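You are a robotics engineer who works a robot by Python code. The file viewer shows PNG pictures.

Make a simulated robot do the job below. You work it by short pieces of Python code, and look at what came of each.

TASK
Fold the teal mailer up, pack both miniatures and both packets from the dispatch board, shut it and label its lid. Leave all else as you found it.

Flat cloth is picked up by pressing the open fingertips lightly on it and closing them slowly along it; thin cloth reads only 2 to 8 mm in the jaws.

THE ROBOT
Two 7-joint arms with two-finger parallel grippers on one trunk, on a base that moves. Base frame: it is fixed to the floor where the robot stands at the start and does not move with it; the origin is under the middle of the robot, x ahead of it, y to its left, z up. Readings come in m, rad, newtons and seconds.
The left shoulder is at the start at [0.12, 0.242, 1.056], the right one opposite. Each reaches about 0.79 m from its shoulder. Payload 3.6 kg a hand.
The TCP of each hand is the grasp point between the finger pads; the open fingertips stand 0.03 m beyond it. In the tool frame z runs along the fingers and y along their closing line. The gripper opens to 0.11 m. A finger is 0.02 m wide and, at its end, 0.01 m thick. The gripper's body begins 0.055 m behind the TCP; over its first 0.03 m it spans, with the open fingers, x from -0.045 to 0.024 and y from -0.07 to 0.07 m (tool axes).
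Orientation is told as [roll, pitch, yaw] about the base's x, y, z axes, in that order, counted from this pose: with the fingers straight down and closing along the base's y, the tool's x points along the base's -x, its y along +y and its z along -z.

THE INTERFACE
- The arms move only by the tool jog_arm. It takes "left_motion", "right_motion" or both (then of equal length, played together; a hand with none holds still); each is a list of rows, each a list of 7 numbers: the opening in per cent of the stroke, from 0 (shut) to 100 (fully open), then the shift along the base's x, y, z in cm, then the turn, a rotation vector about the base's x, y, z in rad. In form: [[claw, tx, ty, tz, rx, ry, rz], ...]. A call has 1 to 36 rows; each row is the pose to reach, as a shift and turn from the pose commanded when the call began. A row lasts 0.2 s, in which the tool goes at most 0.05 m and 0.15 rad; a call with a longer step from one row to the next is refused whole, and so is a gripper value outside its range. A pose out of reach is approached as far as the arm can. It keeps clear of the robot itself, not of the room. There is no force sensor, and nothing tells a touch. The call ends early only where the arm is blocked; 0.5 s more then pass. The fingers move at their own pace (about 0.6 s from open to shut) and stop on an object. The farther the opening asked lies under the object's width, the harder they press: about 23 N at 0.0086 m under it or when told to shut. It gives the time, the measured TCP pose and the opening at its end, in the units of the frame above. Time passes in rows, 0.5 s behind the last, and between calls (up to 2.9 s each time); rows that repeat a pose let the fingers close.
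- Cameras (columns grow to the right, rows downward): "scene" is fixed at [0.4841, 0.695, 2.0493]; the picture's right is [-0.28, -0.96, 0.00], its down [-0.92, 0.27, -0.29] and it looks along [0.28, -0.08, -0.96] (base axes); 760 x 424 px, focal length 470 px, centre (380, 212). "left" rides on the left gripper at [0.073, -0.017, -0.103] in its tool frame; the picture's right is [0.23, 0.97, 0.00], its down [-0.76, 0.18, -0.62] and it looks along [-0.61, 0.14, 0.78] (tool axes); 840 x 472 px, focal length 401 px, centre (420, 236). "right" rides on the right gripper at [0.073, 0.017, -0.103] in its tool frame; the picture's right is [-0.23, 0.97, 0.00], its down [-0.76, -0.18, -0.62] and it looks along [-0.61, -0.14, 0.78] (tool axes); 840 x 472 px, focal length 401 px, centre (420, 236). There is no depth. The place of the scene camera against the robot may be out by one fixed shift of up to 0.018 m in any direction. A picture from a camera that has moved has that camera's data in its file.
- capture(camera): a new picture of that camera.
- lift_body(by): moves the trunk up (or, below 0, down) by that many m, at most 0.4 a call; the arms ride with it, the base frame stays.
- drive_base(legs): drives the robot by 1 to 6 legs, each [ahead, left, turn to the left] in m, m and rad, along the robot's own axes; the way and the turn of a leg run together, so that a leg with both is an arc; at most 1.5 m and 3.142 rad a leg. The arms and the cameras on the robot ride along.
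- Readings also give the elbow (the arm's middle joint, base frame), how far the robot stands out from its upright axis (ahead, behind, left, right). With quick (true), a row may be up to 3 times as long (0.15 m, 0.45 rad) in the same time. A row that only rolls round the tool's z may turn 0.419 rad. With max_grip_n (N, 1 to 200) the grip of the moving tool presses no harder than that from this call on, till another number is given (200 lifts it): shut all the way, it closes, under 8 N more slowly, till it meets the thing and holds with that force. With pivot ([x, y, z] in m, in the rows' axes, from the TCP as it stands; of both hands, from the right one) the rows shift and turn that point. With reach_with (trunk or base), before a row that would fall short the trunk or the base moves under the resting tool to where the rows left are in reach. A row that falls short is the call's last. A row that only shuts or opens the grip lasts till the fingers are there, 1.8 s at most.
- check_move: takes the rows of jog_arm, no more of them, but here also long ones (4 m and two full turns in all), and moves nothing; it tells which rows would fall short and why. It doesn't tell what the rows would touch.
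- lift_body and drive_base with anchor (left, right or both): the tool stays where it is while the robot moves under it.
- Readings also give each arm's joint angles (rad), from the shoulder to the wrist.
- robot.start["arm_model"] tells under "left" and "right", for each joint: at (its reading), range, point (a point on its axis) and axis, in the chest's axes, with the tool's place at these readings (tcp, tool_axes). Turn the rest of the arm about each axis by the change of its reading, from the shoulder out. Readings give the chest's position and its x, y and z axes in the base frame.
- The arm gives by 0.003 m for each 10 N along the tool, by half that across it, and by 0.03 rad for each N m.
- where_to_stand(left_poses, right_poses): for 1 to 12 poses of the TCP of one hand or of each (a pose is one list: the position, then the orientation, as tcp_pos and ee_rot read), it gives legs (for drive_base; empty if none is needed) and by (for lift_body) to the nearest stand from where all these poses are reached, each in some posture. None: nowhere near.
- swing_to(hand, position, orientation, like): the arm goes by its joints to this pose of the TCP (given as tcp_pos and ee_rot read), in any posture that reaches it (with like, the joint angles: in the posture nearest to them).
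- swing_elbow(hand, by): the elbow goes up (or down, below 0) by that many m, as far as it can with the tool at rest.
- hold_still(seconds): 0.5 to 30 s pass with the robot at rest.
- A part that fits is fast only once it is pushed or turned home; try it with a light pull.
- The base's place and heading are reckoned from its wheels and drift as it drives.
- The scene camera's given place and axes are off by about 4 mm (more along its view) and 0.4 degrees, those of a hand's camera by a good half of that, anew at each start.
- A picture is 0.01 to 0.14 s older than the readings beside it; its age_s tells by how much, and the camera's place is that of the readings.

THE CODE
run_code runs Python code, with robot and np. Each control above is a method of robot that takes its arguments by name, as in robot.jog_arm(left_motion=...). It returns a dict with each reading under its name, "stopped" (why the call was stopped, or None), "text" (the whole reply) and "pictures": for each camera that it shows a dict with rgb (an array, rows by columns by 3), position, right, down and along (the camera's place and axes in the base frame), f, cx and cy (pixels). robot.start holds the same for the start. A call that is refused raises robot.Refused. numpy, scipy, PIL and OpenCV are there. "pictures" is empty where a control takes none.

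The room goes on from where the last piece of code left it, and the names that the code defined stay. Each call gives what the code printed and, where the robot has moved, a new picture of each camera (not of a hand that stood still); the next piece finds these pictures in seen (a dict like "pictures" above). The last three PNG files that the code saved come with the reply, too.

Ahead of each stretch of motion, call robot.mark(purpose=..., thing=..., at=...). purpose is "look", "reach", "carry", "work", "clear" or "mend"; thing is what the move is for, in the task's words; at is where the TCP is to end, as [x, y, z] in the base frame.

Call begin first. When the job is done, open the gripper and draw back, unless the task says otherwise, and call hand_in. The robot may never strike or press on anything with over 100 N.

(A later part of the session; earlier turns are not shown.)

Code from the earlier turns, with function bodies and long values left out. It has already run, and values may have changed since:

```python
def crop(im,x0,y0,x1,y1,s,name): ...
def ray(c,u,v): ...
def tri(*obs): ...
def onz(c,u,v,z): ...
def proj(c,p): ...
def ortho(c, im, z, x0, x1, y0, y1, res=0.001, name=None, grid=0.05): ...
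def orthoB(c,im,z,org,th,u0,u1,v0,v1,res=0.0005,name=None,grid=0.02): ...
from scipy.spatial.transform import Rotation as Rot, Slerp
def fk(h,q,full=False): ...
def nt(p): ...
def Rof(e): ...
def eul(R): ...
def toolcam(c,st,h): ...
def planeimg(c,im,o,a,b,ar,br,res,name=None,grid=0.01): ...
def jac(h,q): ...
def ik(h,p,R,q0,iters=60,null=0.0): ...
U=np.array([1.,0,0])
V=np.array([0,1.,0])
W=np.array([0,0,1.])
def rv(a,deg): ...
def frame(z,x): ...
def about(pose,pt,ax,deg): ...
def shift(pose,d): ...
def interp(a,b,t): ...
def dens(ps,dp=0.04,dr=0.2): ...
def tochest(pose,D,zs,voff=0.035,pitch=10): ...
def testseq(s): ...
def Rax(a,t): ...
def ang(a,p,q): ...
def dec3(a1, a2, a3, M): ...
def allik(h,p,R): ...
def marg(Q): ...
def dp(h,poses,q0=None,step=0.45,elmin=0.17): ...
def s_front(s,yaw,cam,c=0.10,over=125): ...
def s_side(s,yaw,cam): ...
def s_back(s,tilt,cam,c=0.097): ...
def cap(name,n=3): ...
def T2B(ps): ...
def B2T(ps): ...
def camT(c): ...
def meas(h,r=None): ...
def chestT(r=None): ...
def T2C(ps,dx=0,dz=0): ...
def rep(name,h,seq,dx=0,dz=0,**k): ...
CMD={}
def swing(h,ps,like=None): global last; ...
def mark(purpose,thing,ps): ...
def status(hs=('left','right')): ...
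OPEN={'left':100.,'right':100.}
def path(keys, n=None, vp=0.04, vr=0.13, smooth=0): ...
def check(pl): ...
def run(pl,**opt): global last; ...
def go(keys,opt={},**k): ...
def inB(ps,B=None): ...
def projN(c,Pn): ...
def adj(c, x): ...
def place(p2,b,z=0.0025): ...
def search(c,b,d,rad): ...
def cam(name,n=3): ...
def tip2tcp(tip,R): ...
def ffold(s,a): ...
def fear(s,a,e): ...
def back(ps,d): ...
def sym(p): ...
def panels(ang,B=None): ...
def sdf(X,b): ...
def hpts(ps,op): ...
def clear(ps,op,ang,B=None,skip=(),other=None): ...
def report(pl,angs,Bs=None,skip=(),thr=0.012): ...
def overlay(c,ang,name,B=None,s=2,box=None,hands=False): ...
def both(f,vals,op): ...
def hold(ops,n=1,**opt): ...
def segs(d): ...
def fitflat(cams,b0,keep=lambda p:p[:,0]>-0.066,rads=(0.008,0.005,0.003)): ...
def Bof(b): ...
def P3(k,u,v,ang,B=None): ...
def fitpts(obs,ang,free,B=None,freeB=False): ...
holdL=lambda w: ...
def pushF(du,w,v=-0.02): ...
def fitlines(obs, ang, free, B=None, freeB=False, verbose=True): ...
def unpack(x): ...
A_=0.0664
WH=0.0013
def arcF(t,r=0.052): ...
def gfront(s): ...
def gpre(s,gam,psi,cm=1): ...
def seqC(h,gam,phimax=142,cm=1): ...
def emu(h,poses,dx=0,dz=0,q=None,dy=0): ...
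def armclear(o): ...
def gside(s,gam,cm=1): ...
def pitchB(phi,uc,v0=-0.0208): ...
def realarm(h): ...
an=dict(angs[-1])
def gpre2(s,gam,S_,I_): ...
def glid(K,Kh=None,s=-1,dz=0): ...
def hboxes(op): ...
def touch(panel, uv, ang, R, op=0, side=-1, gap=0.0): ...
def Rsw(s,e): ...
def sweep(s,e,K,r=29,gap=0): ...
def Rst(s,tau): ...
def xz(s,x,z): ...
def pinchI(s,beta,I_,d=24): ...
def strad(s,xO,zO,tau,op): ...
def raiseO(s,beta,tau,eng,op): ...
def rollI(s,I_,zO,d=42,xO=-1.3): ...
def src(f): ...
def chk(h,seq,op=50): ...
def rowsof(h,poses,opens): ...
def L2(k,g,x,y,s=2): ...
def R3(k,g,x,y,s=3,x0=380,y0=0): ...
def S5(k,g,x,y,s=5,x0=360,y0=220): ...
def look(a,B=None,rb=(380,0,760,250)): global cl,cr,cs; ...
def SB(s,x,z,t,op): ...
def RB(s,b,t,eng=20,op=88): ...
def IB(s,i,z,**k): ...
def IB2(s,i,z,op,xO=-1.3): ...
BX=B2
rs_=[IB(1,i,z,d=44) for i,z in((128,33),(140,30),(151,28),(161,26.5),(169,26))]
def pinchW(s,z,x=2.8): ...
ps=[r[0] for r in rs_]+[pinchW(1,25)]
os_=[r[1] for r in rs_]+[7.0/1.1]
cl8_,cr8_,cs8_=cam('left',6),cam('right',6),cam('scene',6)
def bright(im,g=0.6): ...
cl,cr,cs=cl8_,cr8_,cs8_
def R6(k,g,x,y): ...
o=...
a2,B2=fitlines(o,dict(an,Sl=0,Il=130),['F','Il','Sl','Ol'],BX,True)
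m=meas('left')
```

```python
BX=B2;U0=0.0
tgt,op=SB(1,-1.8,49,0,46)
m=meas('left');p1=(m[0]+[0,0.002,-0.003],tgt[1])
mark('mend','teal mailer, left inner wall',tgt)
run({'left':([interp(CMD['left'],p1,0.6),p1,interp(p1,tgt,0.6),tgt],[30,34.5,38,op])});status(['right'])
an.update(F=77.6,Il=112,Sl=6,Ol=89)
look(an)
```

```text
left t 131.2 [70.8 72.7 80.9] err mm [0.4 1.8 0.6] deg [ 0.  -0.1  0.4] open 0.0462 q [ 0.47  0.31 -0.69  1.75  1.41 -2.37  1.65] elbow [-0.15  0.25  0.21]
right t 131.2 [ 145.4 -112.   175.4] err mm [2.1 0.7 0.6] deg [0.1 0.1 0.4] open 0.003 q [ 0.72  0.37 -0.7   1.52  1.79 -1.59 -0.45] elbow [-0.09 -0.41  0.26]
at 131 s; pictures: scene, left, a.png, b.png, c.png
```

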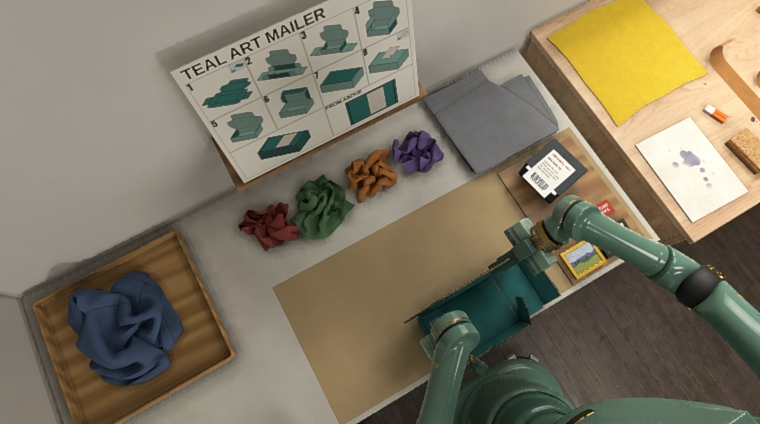

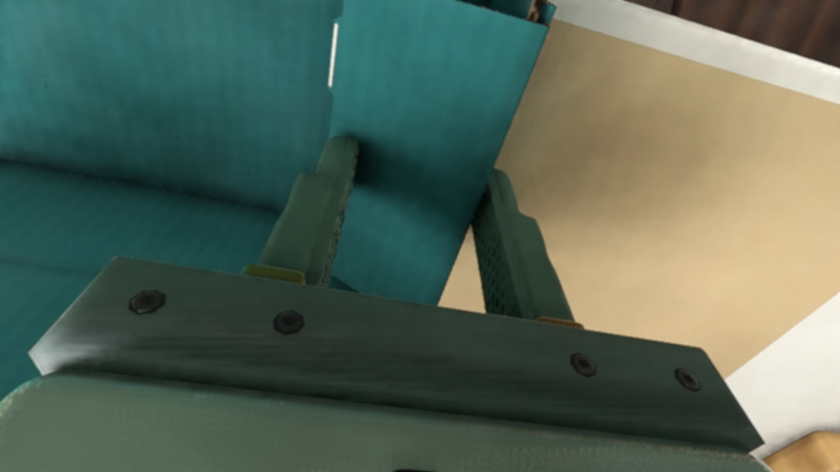

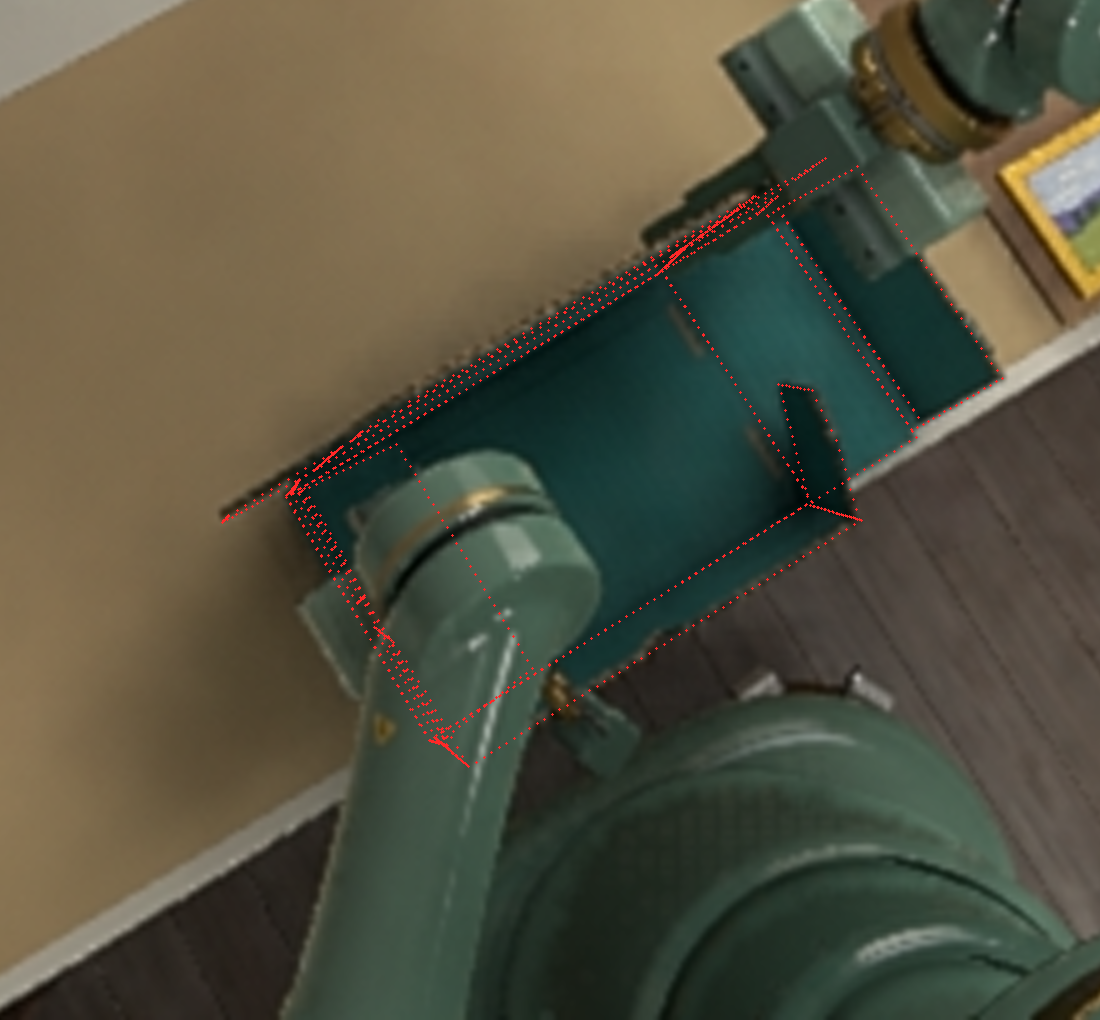

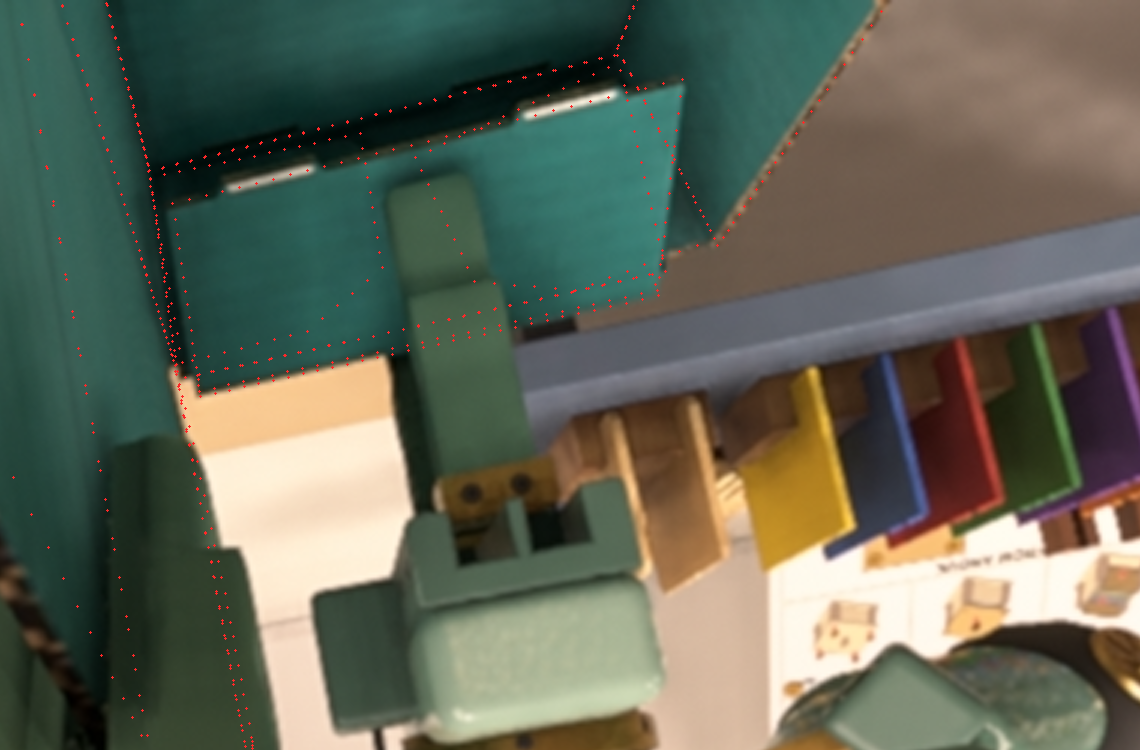

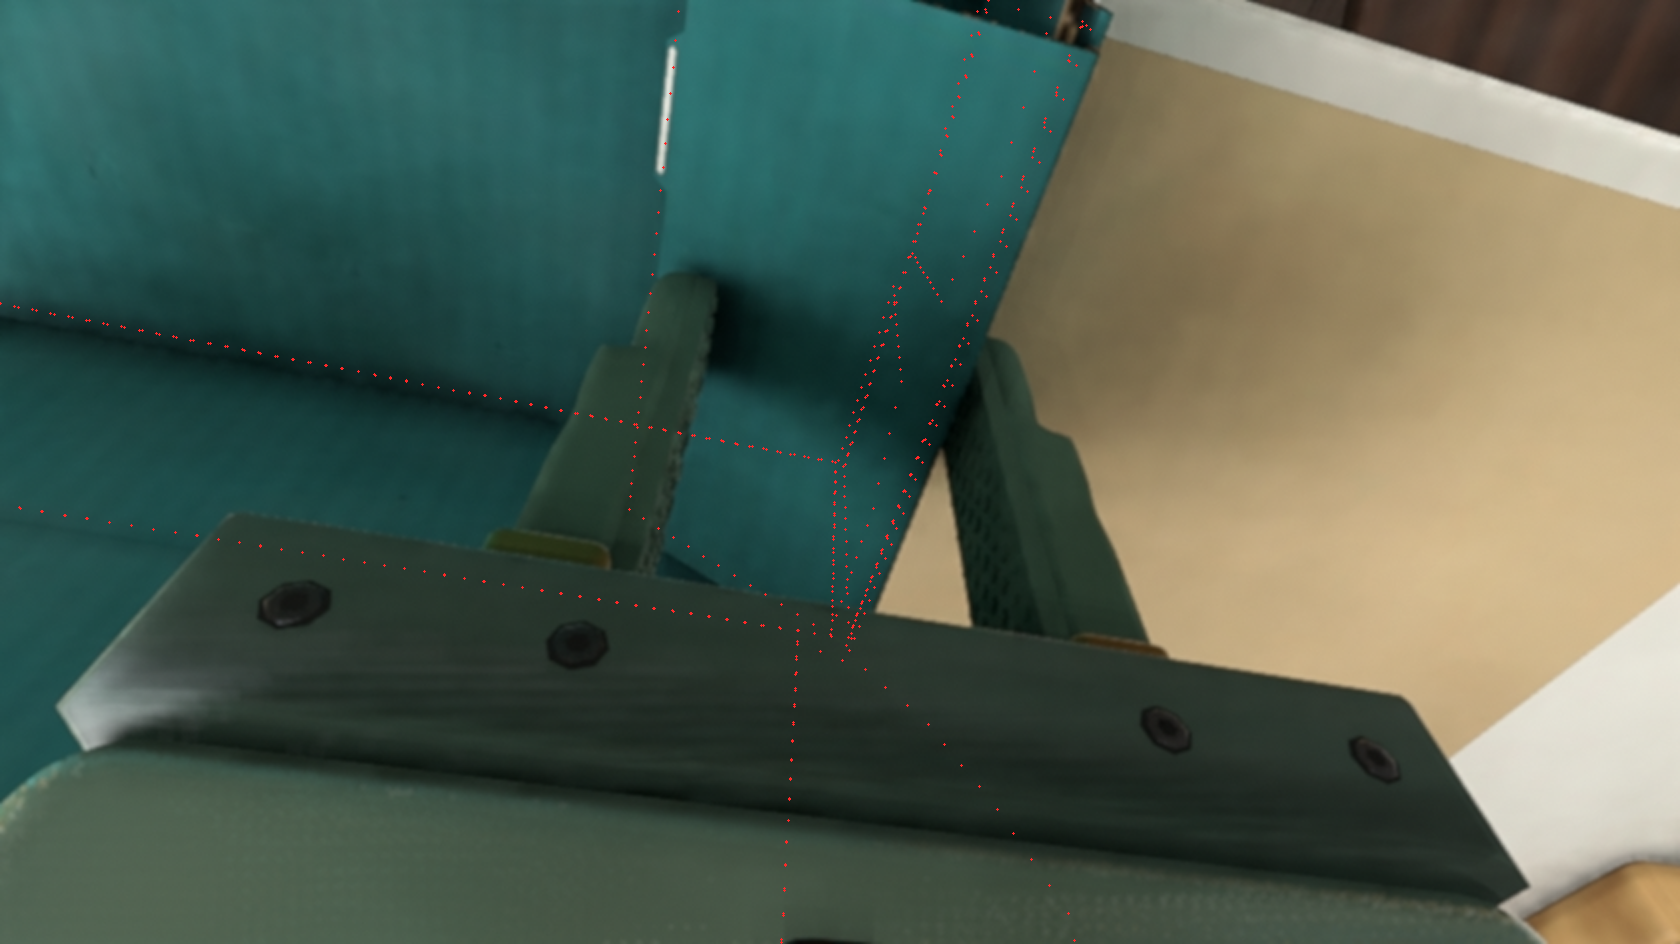

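```python
BX=Bof([0.0735,-0.020,np.radians(0.9)])
def gF(F,v=-0.045,inc=25,z=0.040):
    R=rv(U,inc)@frame(-W,-V);g=tip2tcp([-A_,v,WH+z],R);return inB(about(g,[-A_,0,WH],V,F-90))
r1=CMD['right'];kp=inB((np.array([A_,0,WH]),np.eye(3)))[0];ax=-BX[1][:,1]
ra=about(r1,kp,ax,-7);rb=about(r1,kp,ax,-12)
g80=gF(83)
kR1=[(ra,0),(rb,25),(back(rb,0.075),25),((np.array([0.10,-0.165,0.20]),interp(rb,g80,0.4)[1]),28),(back(g80,0.06),30),(g80,30)]
plR1=path({'right':kR1},vp=0.042,vr=0.13)
a=dict(an,K=78,L=0)
report(plR1,a,skip=())
for i,(p,o) in enumerate(zip(*plR1['right'])):
    c=clear(p,o,a,other=(CMD['left'],OPEN['left']));print(i,(p[0]*1000).round(),round(o),{k:(round(float(v[0])*1000,1),v[1]) for k,v in c.items() if v[0]<0.015})
check(plR1)
o=emu('right',[r1]+plR1['right'][0]);print(armclear(o),o[-1])
```

```text
right 12 {'L': (6.9, 'fin-', 1), 'T': (7.1, 'fin-', 1), 'Dr': (7.1, 'fin-', 1), 'F': (9.4, 'tip+', 10)}
0 [ 154. -113.  174.] 0 {'L': (7.4, 'fin-'), 'T': (10.9, 'fin-'), 'Dr': (7.4, 'fin-')}
1 [ 176. -112.  171.] 19 {'L': (6.9, 'fin-'), 'T': (7.1, 'fin-'), 'Dr': (7.1, 'fin-')}
2 [ 184. -136.  194.] 25 {'L': (10.9, 'tip+'), 'T': (11.1, 'tip+'), 'Dr': (11.0, 'tip+')}
3 [ 191. -164.  222.] 25 {}
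4 [ 152. -165.  213.] 26 {'Dr': (9.3, 'tip-')}
5 [ 113. -165.  203.] 28 {}
6 [  80. -154.  185.] 28 {}
7 [  50. -137.  164.] 29 {}
8 [  21. -120.  142.] 29 {}
9 [  -6. -103.  119.] 30 {}
10 [ -2. -86.  83.] 30 {'F': (9.4, 'tip+')}
11 [ -0. -79.  68.] 30 {'F': (9.4, 'tip+')}
every row is in reach
{'racks': (0.544, 27), 'blue': (0.554, 27), 'disp': (0.182, 3), 'board': (0.184, 27), 'table': (0.201, 27)} (array([ 0.463,  0.41 , -1.048,  1.915,  1.12 , -1.552, -0.053]), np.float64(1.368437402605486e-16), array([-0.162, -0.41 ,  0.213]), array([-0.02 , -0.159,  0.239]))
at 131 s; pictures: scene
```

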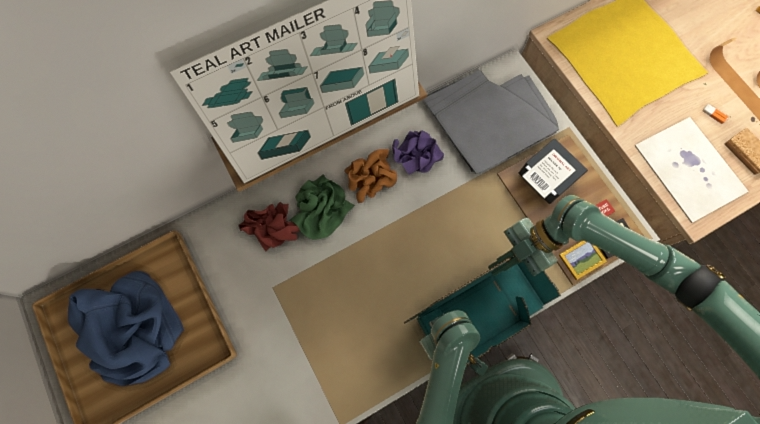

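```python
sv=(CMD['right'],OPEN['right']);CMD['right']=rb;OPEN['right']=25
pb=path({'right':[(back(rb,0.085),25),((np.array([0.11,-0.178,0.215]),interp(rb,g80,0.4)[1]),28),(back(g80,0.06),30),(g80,30)]},vp=0.042,vr=0.13)
CMD['right'],OPEN['right']=sv
plR1={'right':([interp(r1,ra,0.5),ra,interp(ra,rb,0.7),rb,rb]+pb['right'][0],[0,0,0,0,25]+pb['right'][1])}
report({'right':pb['right']},a)
mark('mend','teal mailer, front wall',g80)
run(plR1);status(['left'])
an.update(K=76,L=0)
look(an,rb=None)
```

```text
right 11 {'L': (10.8, 'tip+', 0), 'T': (11.1, 'tip+', 0), 'Dr': (11.0, 'tip+', 0), 'F': (9.4, 'tip+', 9)}
right t 135.1 [  1.7 -76.4  67.8] err mm [ 1.9  2.5 -0.2] deg [-0.1  0.1  0.2] open 0.0325 q [ 0.42  0.38 -1.    1.91  1.12 -1.59 -0.08] elbow [-0.17 -0.4   0.21]
left t 135.1 [70.7 72.8 81.8] err mm [0.4 1.9 1.5] deg [ 0.  -0.1  0.4] open 0.046 q [ 0.48  0.31 -0.69  1.74  1.4  -2.37  1.65] elbow [-0.15  0.25  0.21]
at 135 s; pictures: scene, right, a.png, b.png, c.png
```

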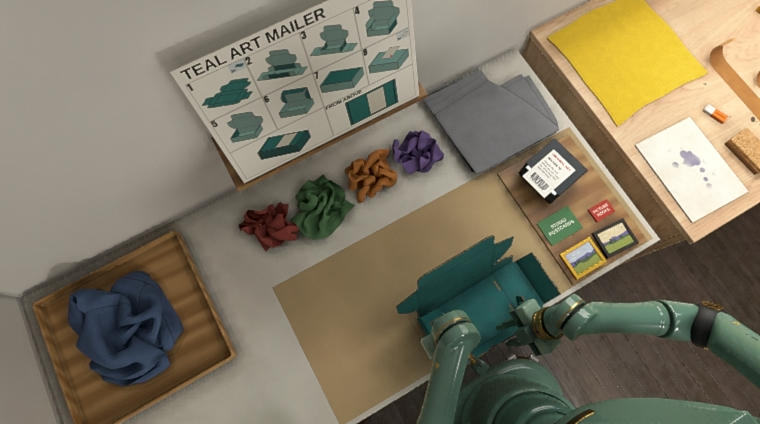

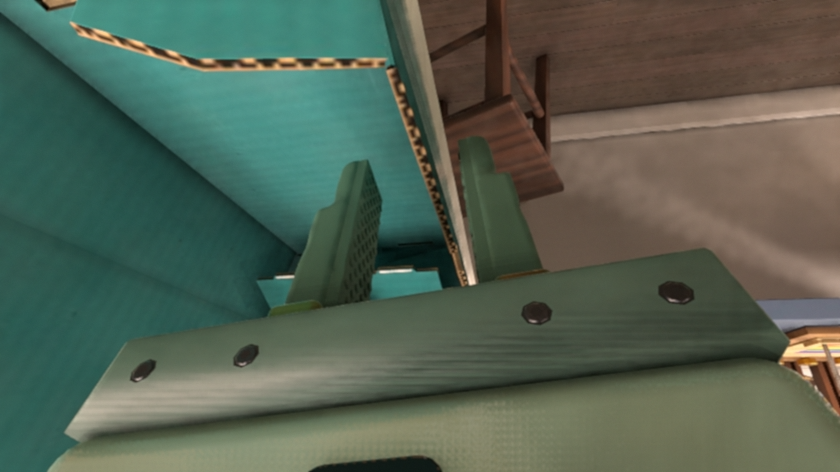

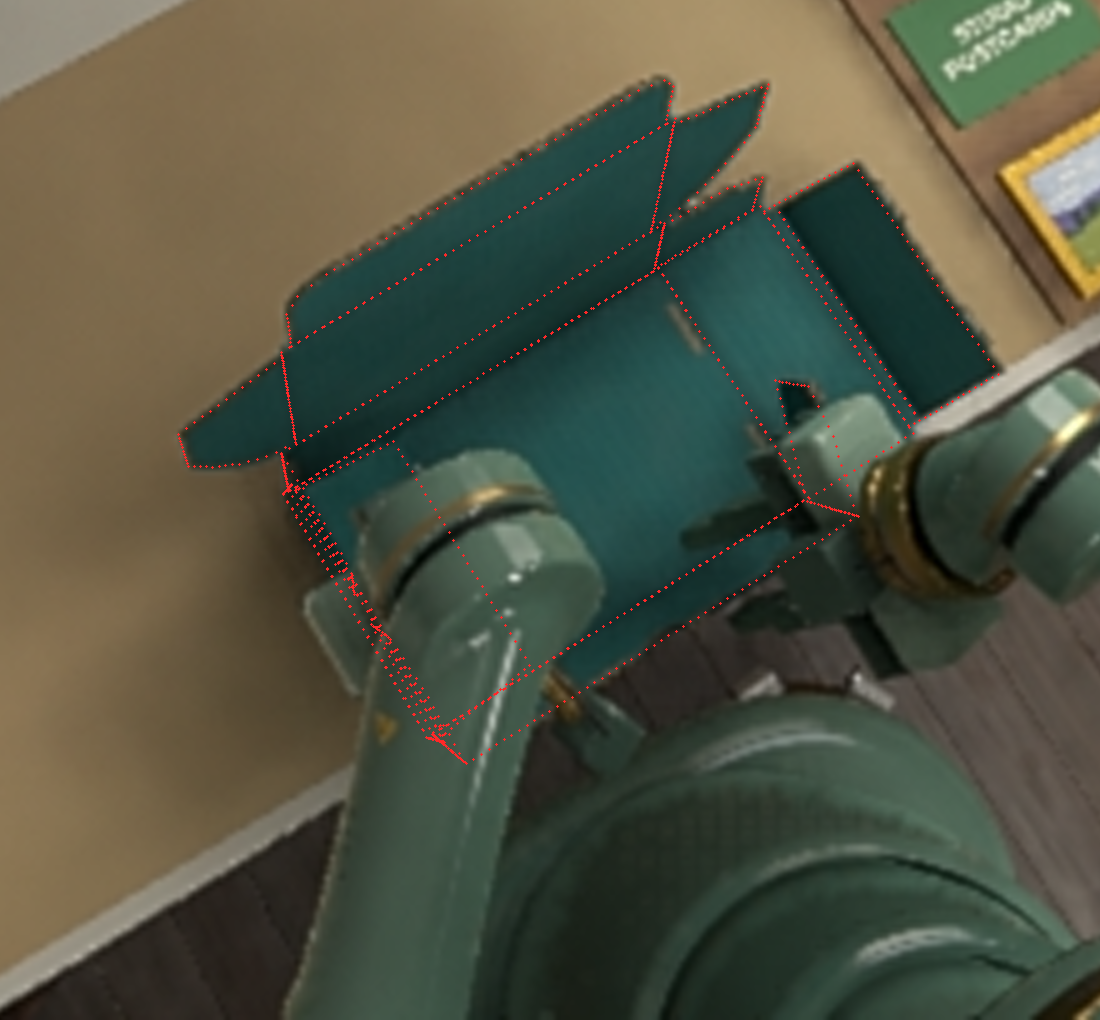

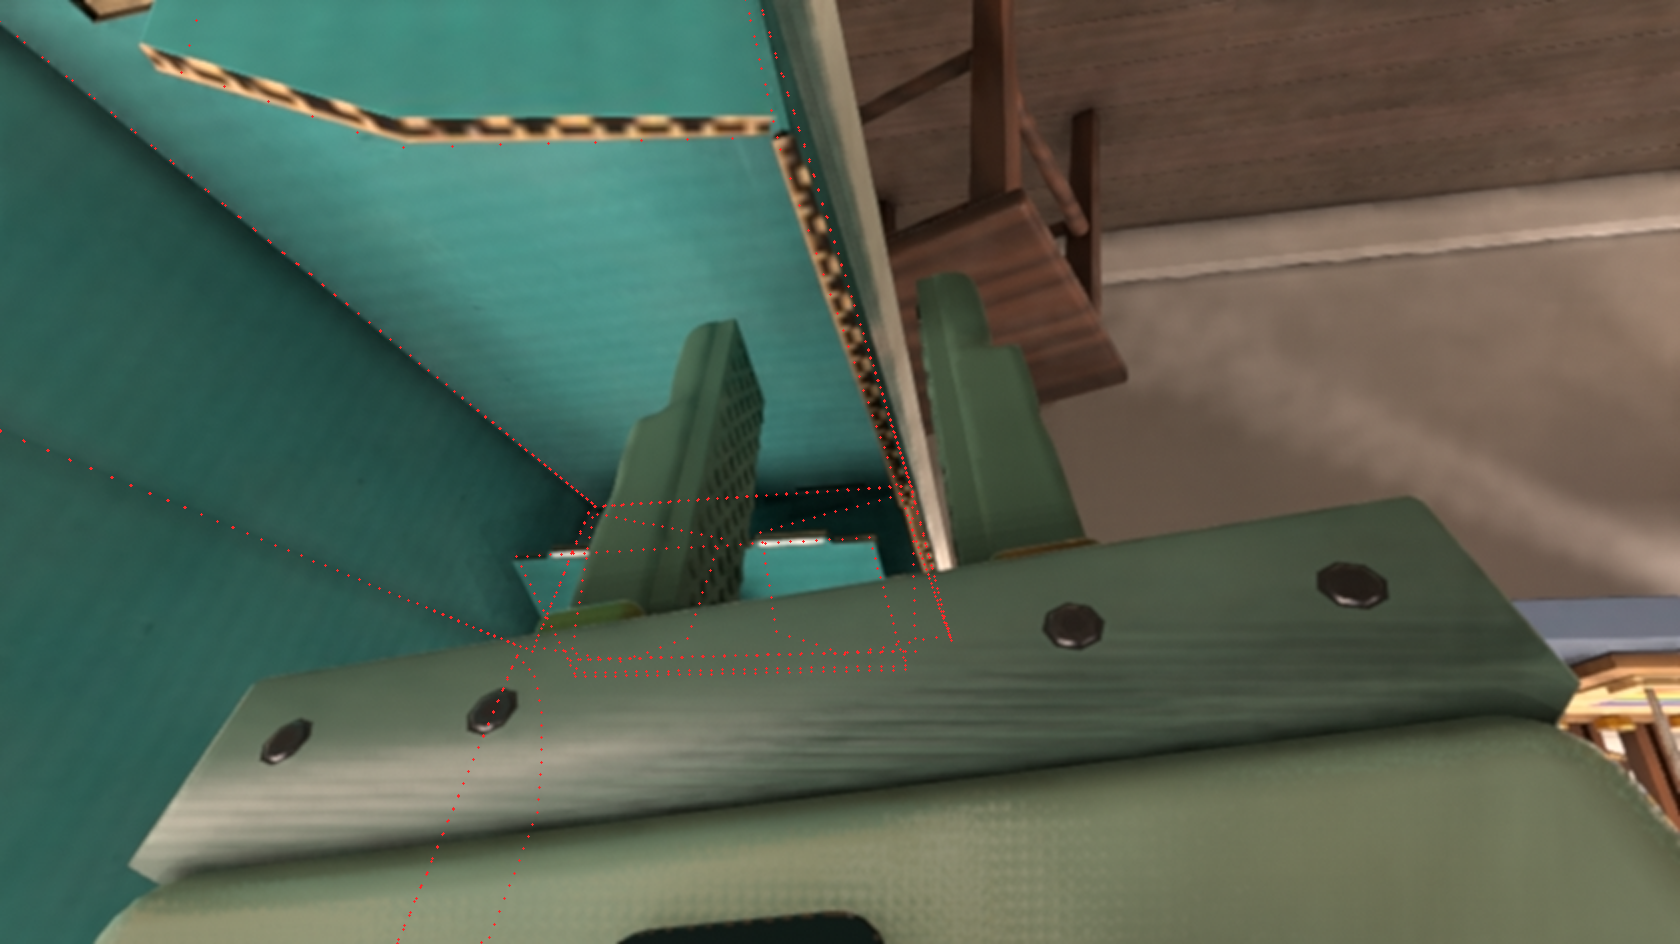

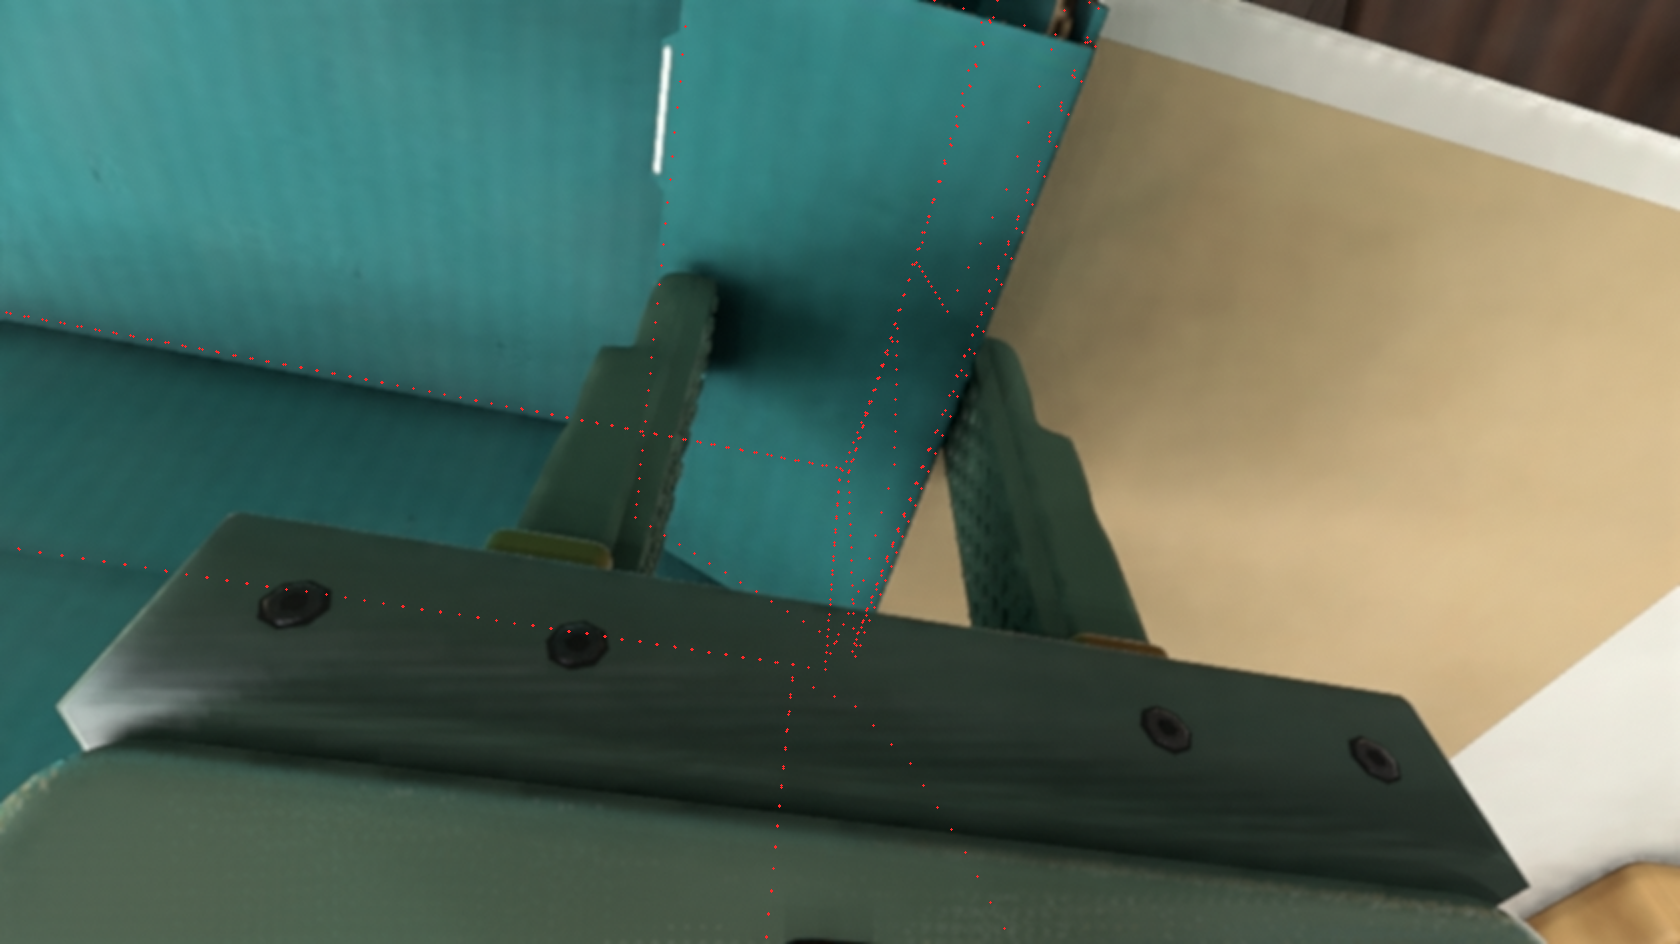

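```python
mark('mend','teal mailer, front wall',gF(91))
run({'right':([gF(83),gF(83),gF(86),gF(89),gF(91)],[14,0,0,0,0])});status(['left'])
an.update(F=90)
look(an,rb=None)
```

```text
right t 136.7 [  9.5 -76.6  66.9] err mm [ 0.3  2.  -1.6] deg [ 0.2 -0.1  0.2] open 0.0026 q [ 0.49  0.36 -0.98  1.81  1.31 -1.66 -0.07] elbow [-0.15 -0.39  0.22]
left t 136.7 [70.8 72.6 81.7] err mm [0.4 1.7 1.4] deg [-0.1 -0.1  0.5] open 0.0458 q [ 0.47  0.31 -0.69  1.74  1.4  -2.37  1.65] elbow [-0.15  0.25  0.21]
at 137 s; pictures: scene, right, a.png, b.png, c.png
```

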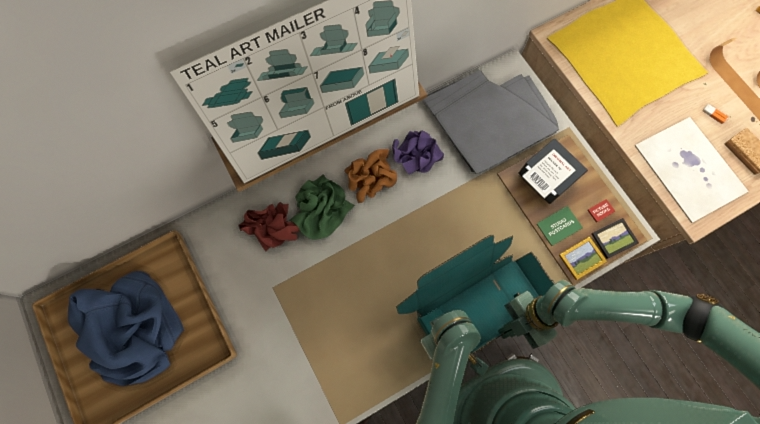

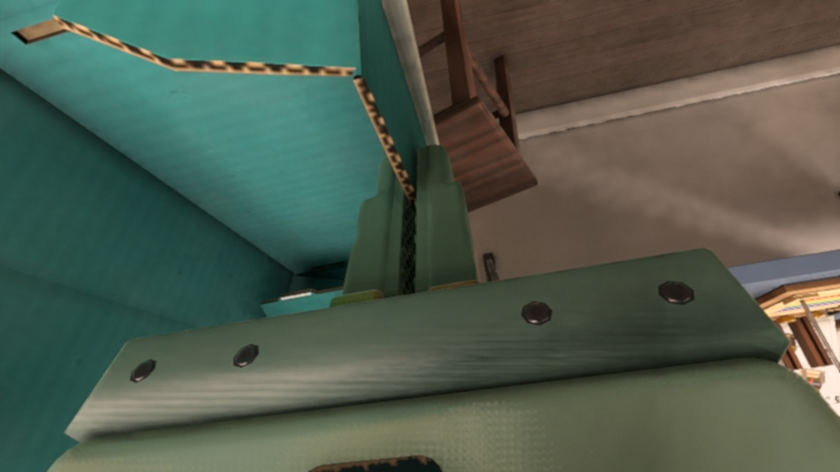

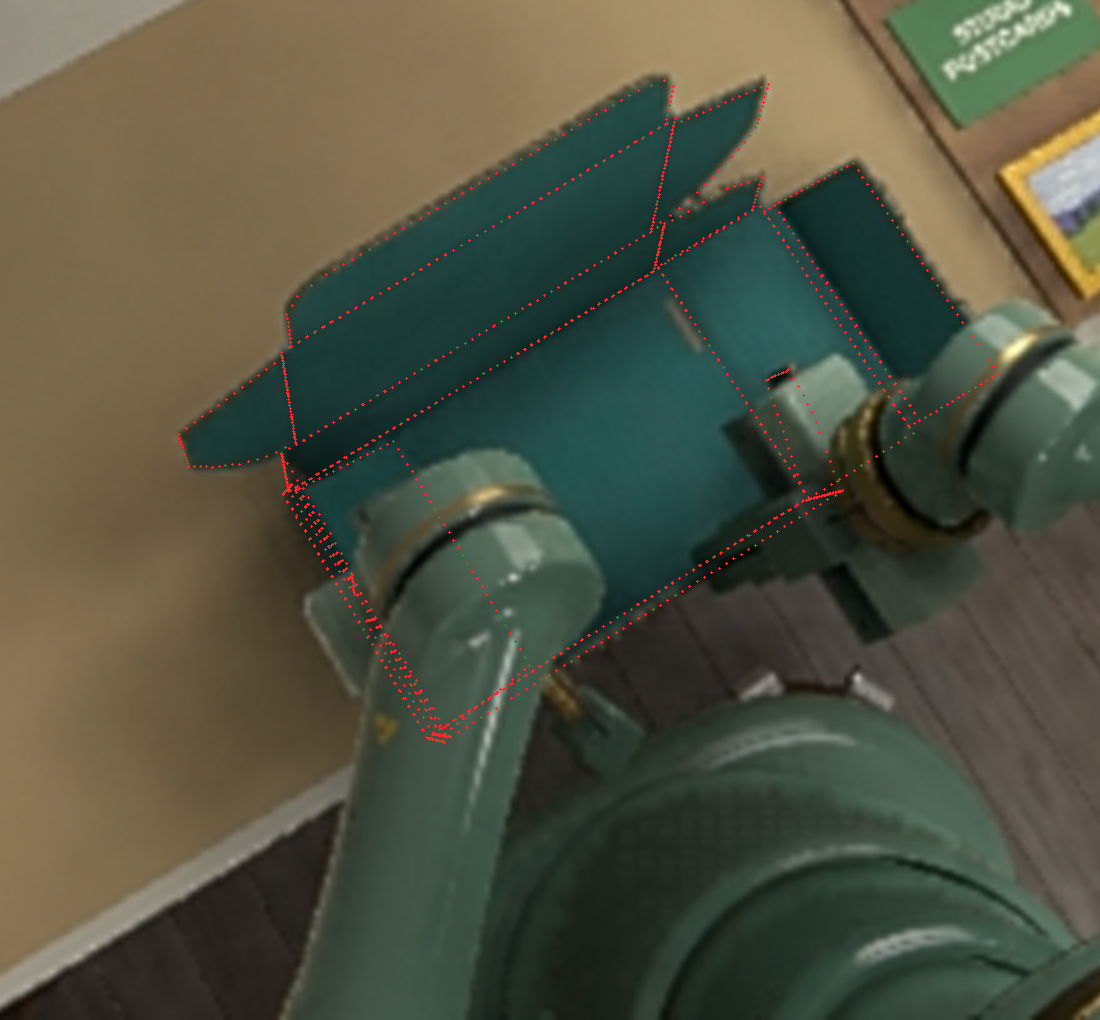

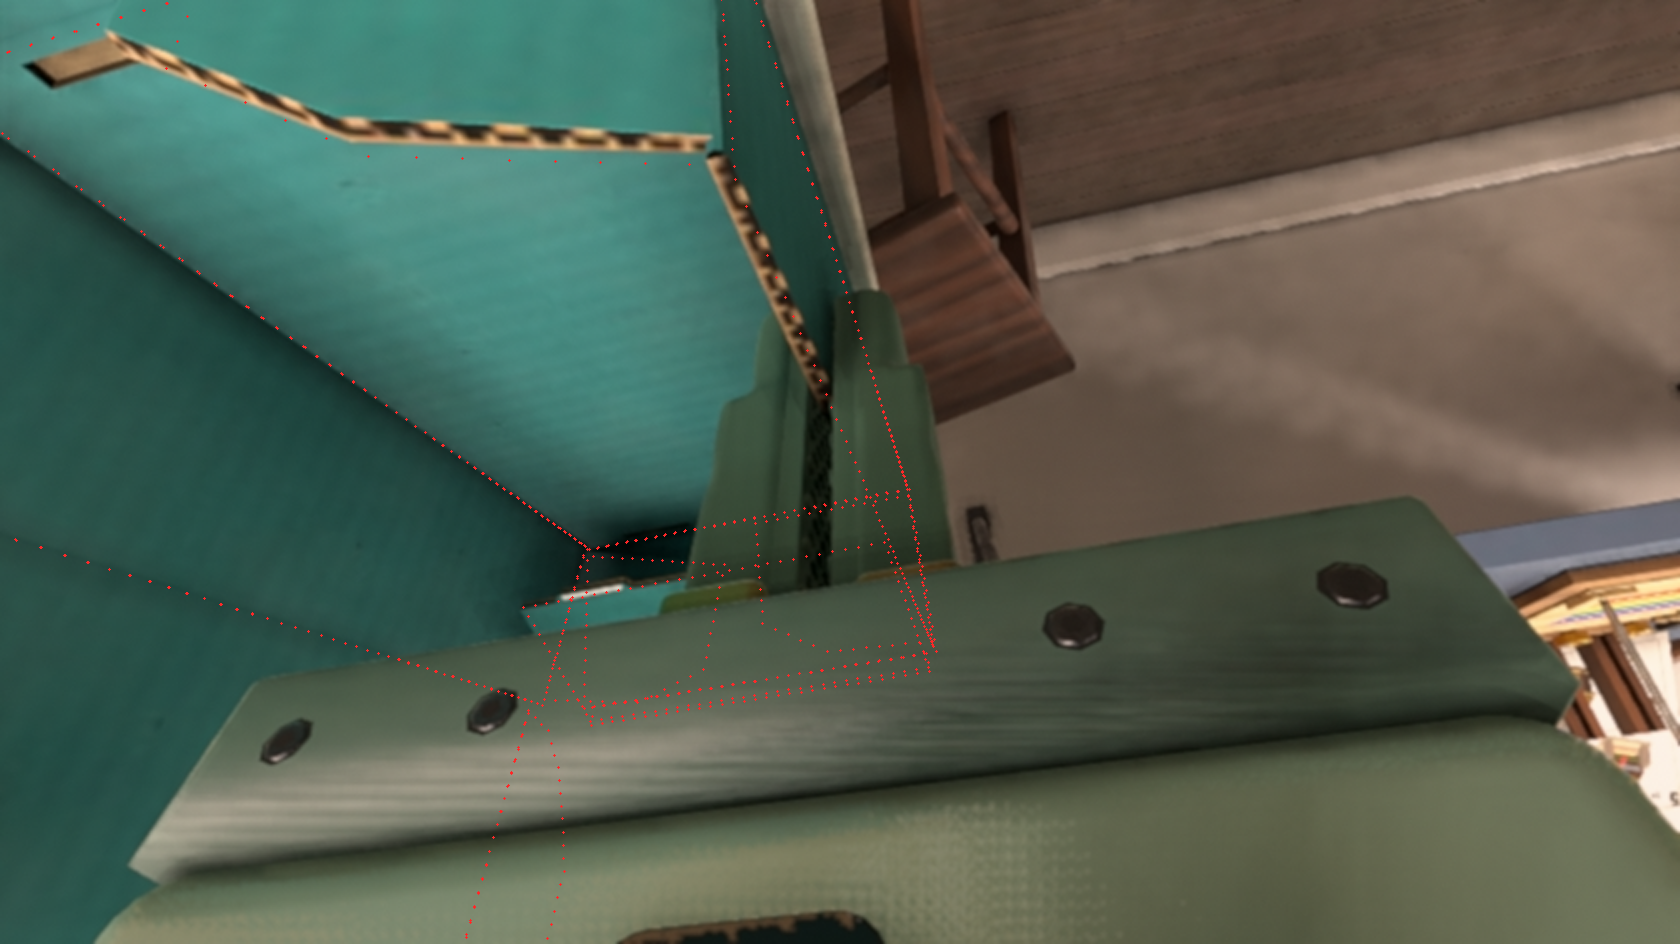

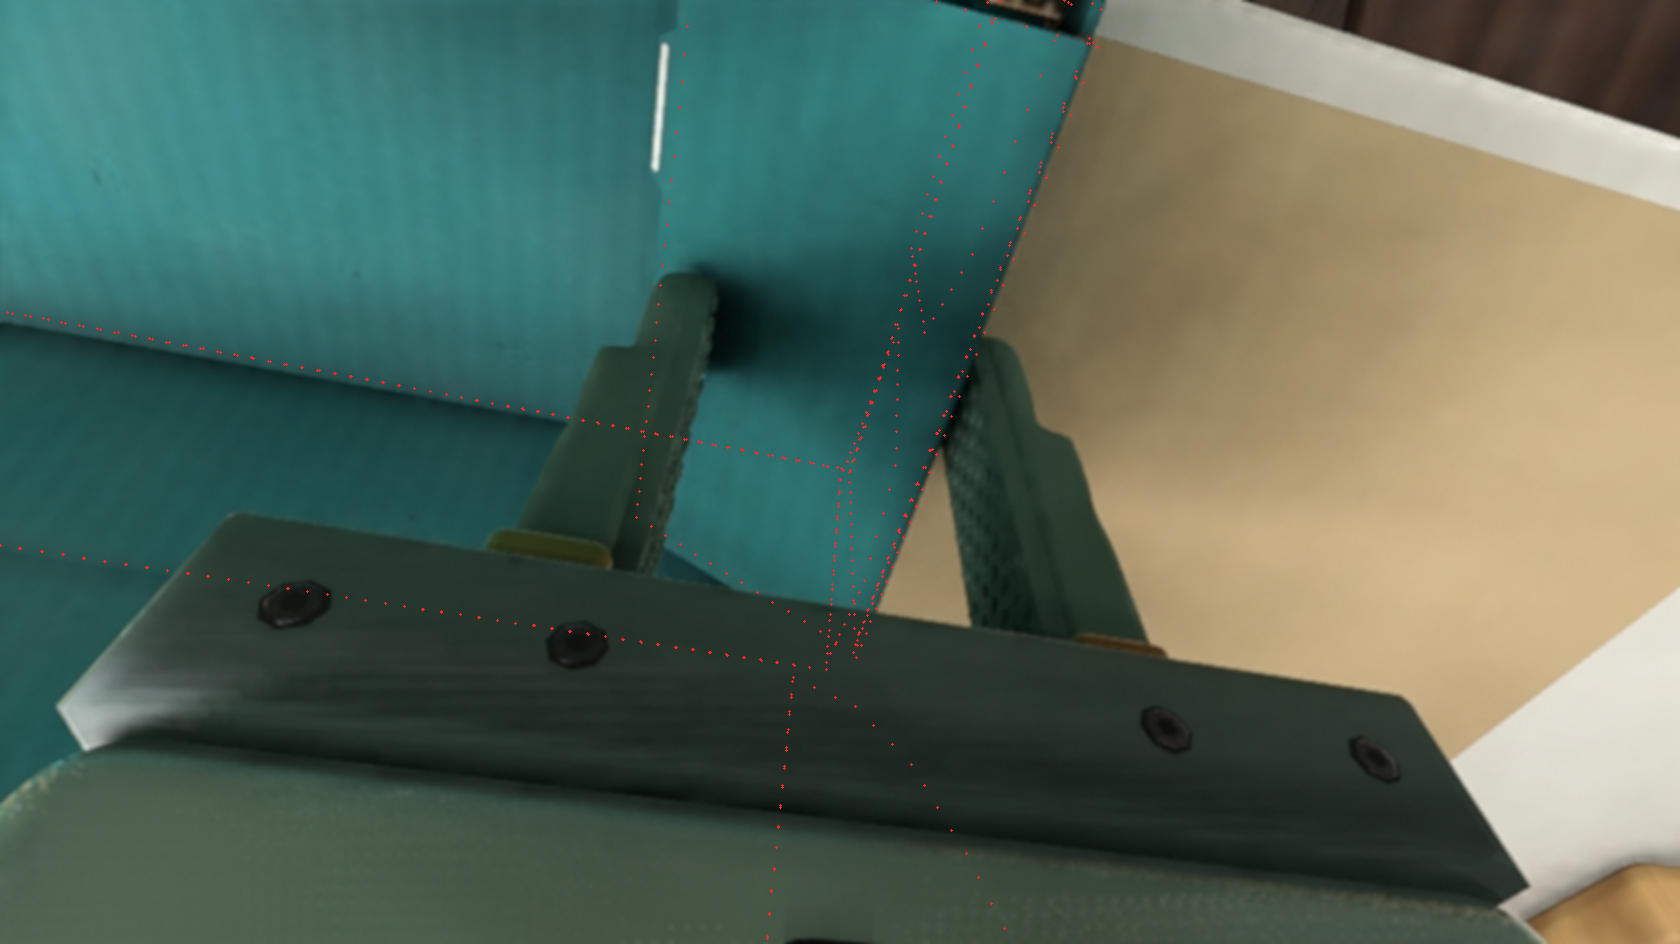

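```python
BX=Bof([0.0745,-0.0205,np.radians(1.2)])
g76=inB(glid(76.5));c0=CMD['right']
hold({'right':22})
mark('reach','teal mailer, lid',g76)
kR2=[(back(c0,0.04),24),((np.array([0.075,-0.165,0.185]),interp(c0,g76,0.6)[1]),28),((np.array([0.15,-0.178,0.228]),g76[1]),30),(back(g76,0.075),30)]
pb=path({'right':kR2},vp=0.042,vr=0.13)
report(pb,an)
run(pb)
look(an,rb=None)
```

```text
right t 137.3 [ 10.6 -77.8  68.7] err mm [1.4 0.9 0.2] deg [ 0.2 -0.1  0.2] open 0.0246 q [ 0.49  0.36 -0.98  1.81  1.31 -1.65 -0.08] elbow [-0.15 -0.39  0.22]
right 9 {'F': (11.5, 'tip-', 0)}
right t 139.6 [ 197.4 -166.3  224.4] err mm [ 0.1 -2.1  1.2] deg [ 0.3 -0.   0.4] open 0.0338 q [ 1.    0.36 -0.74  1.12  2.2  -1.9  -0.39] elbow [-0.04 -0.4   0.32]
at 140 s; pictures: scene, right, a.png, b.png, c.png
```

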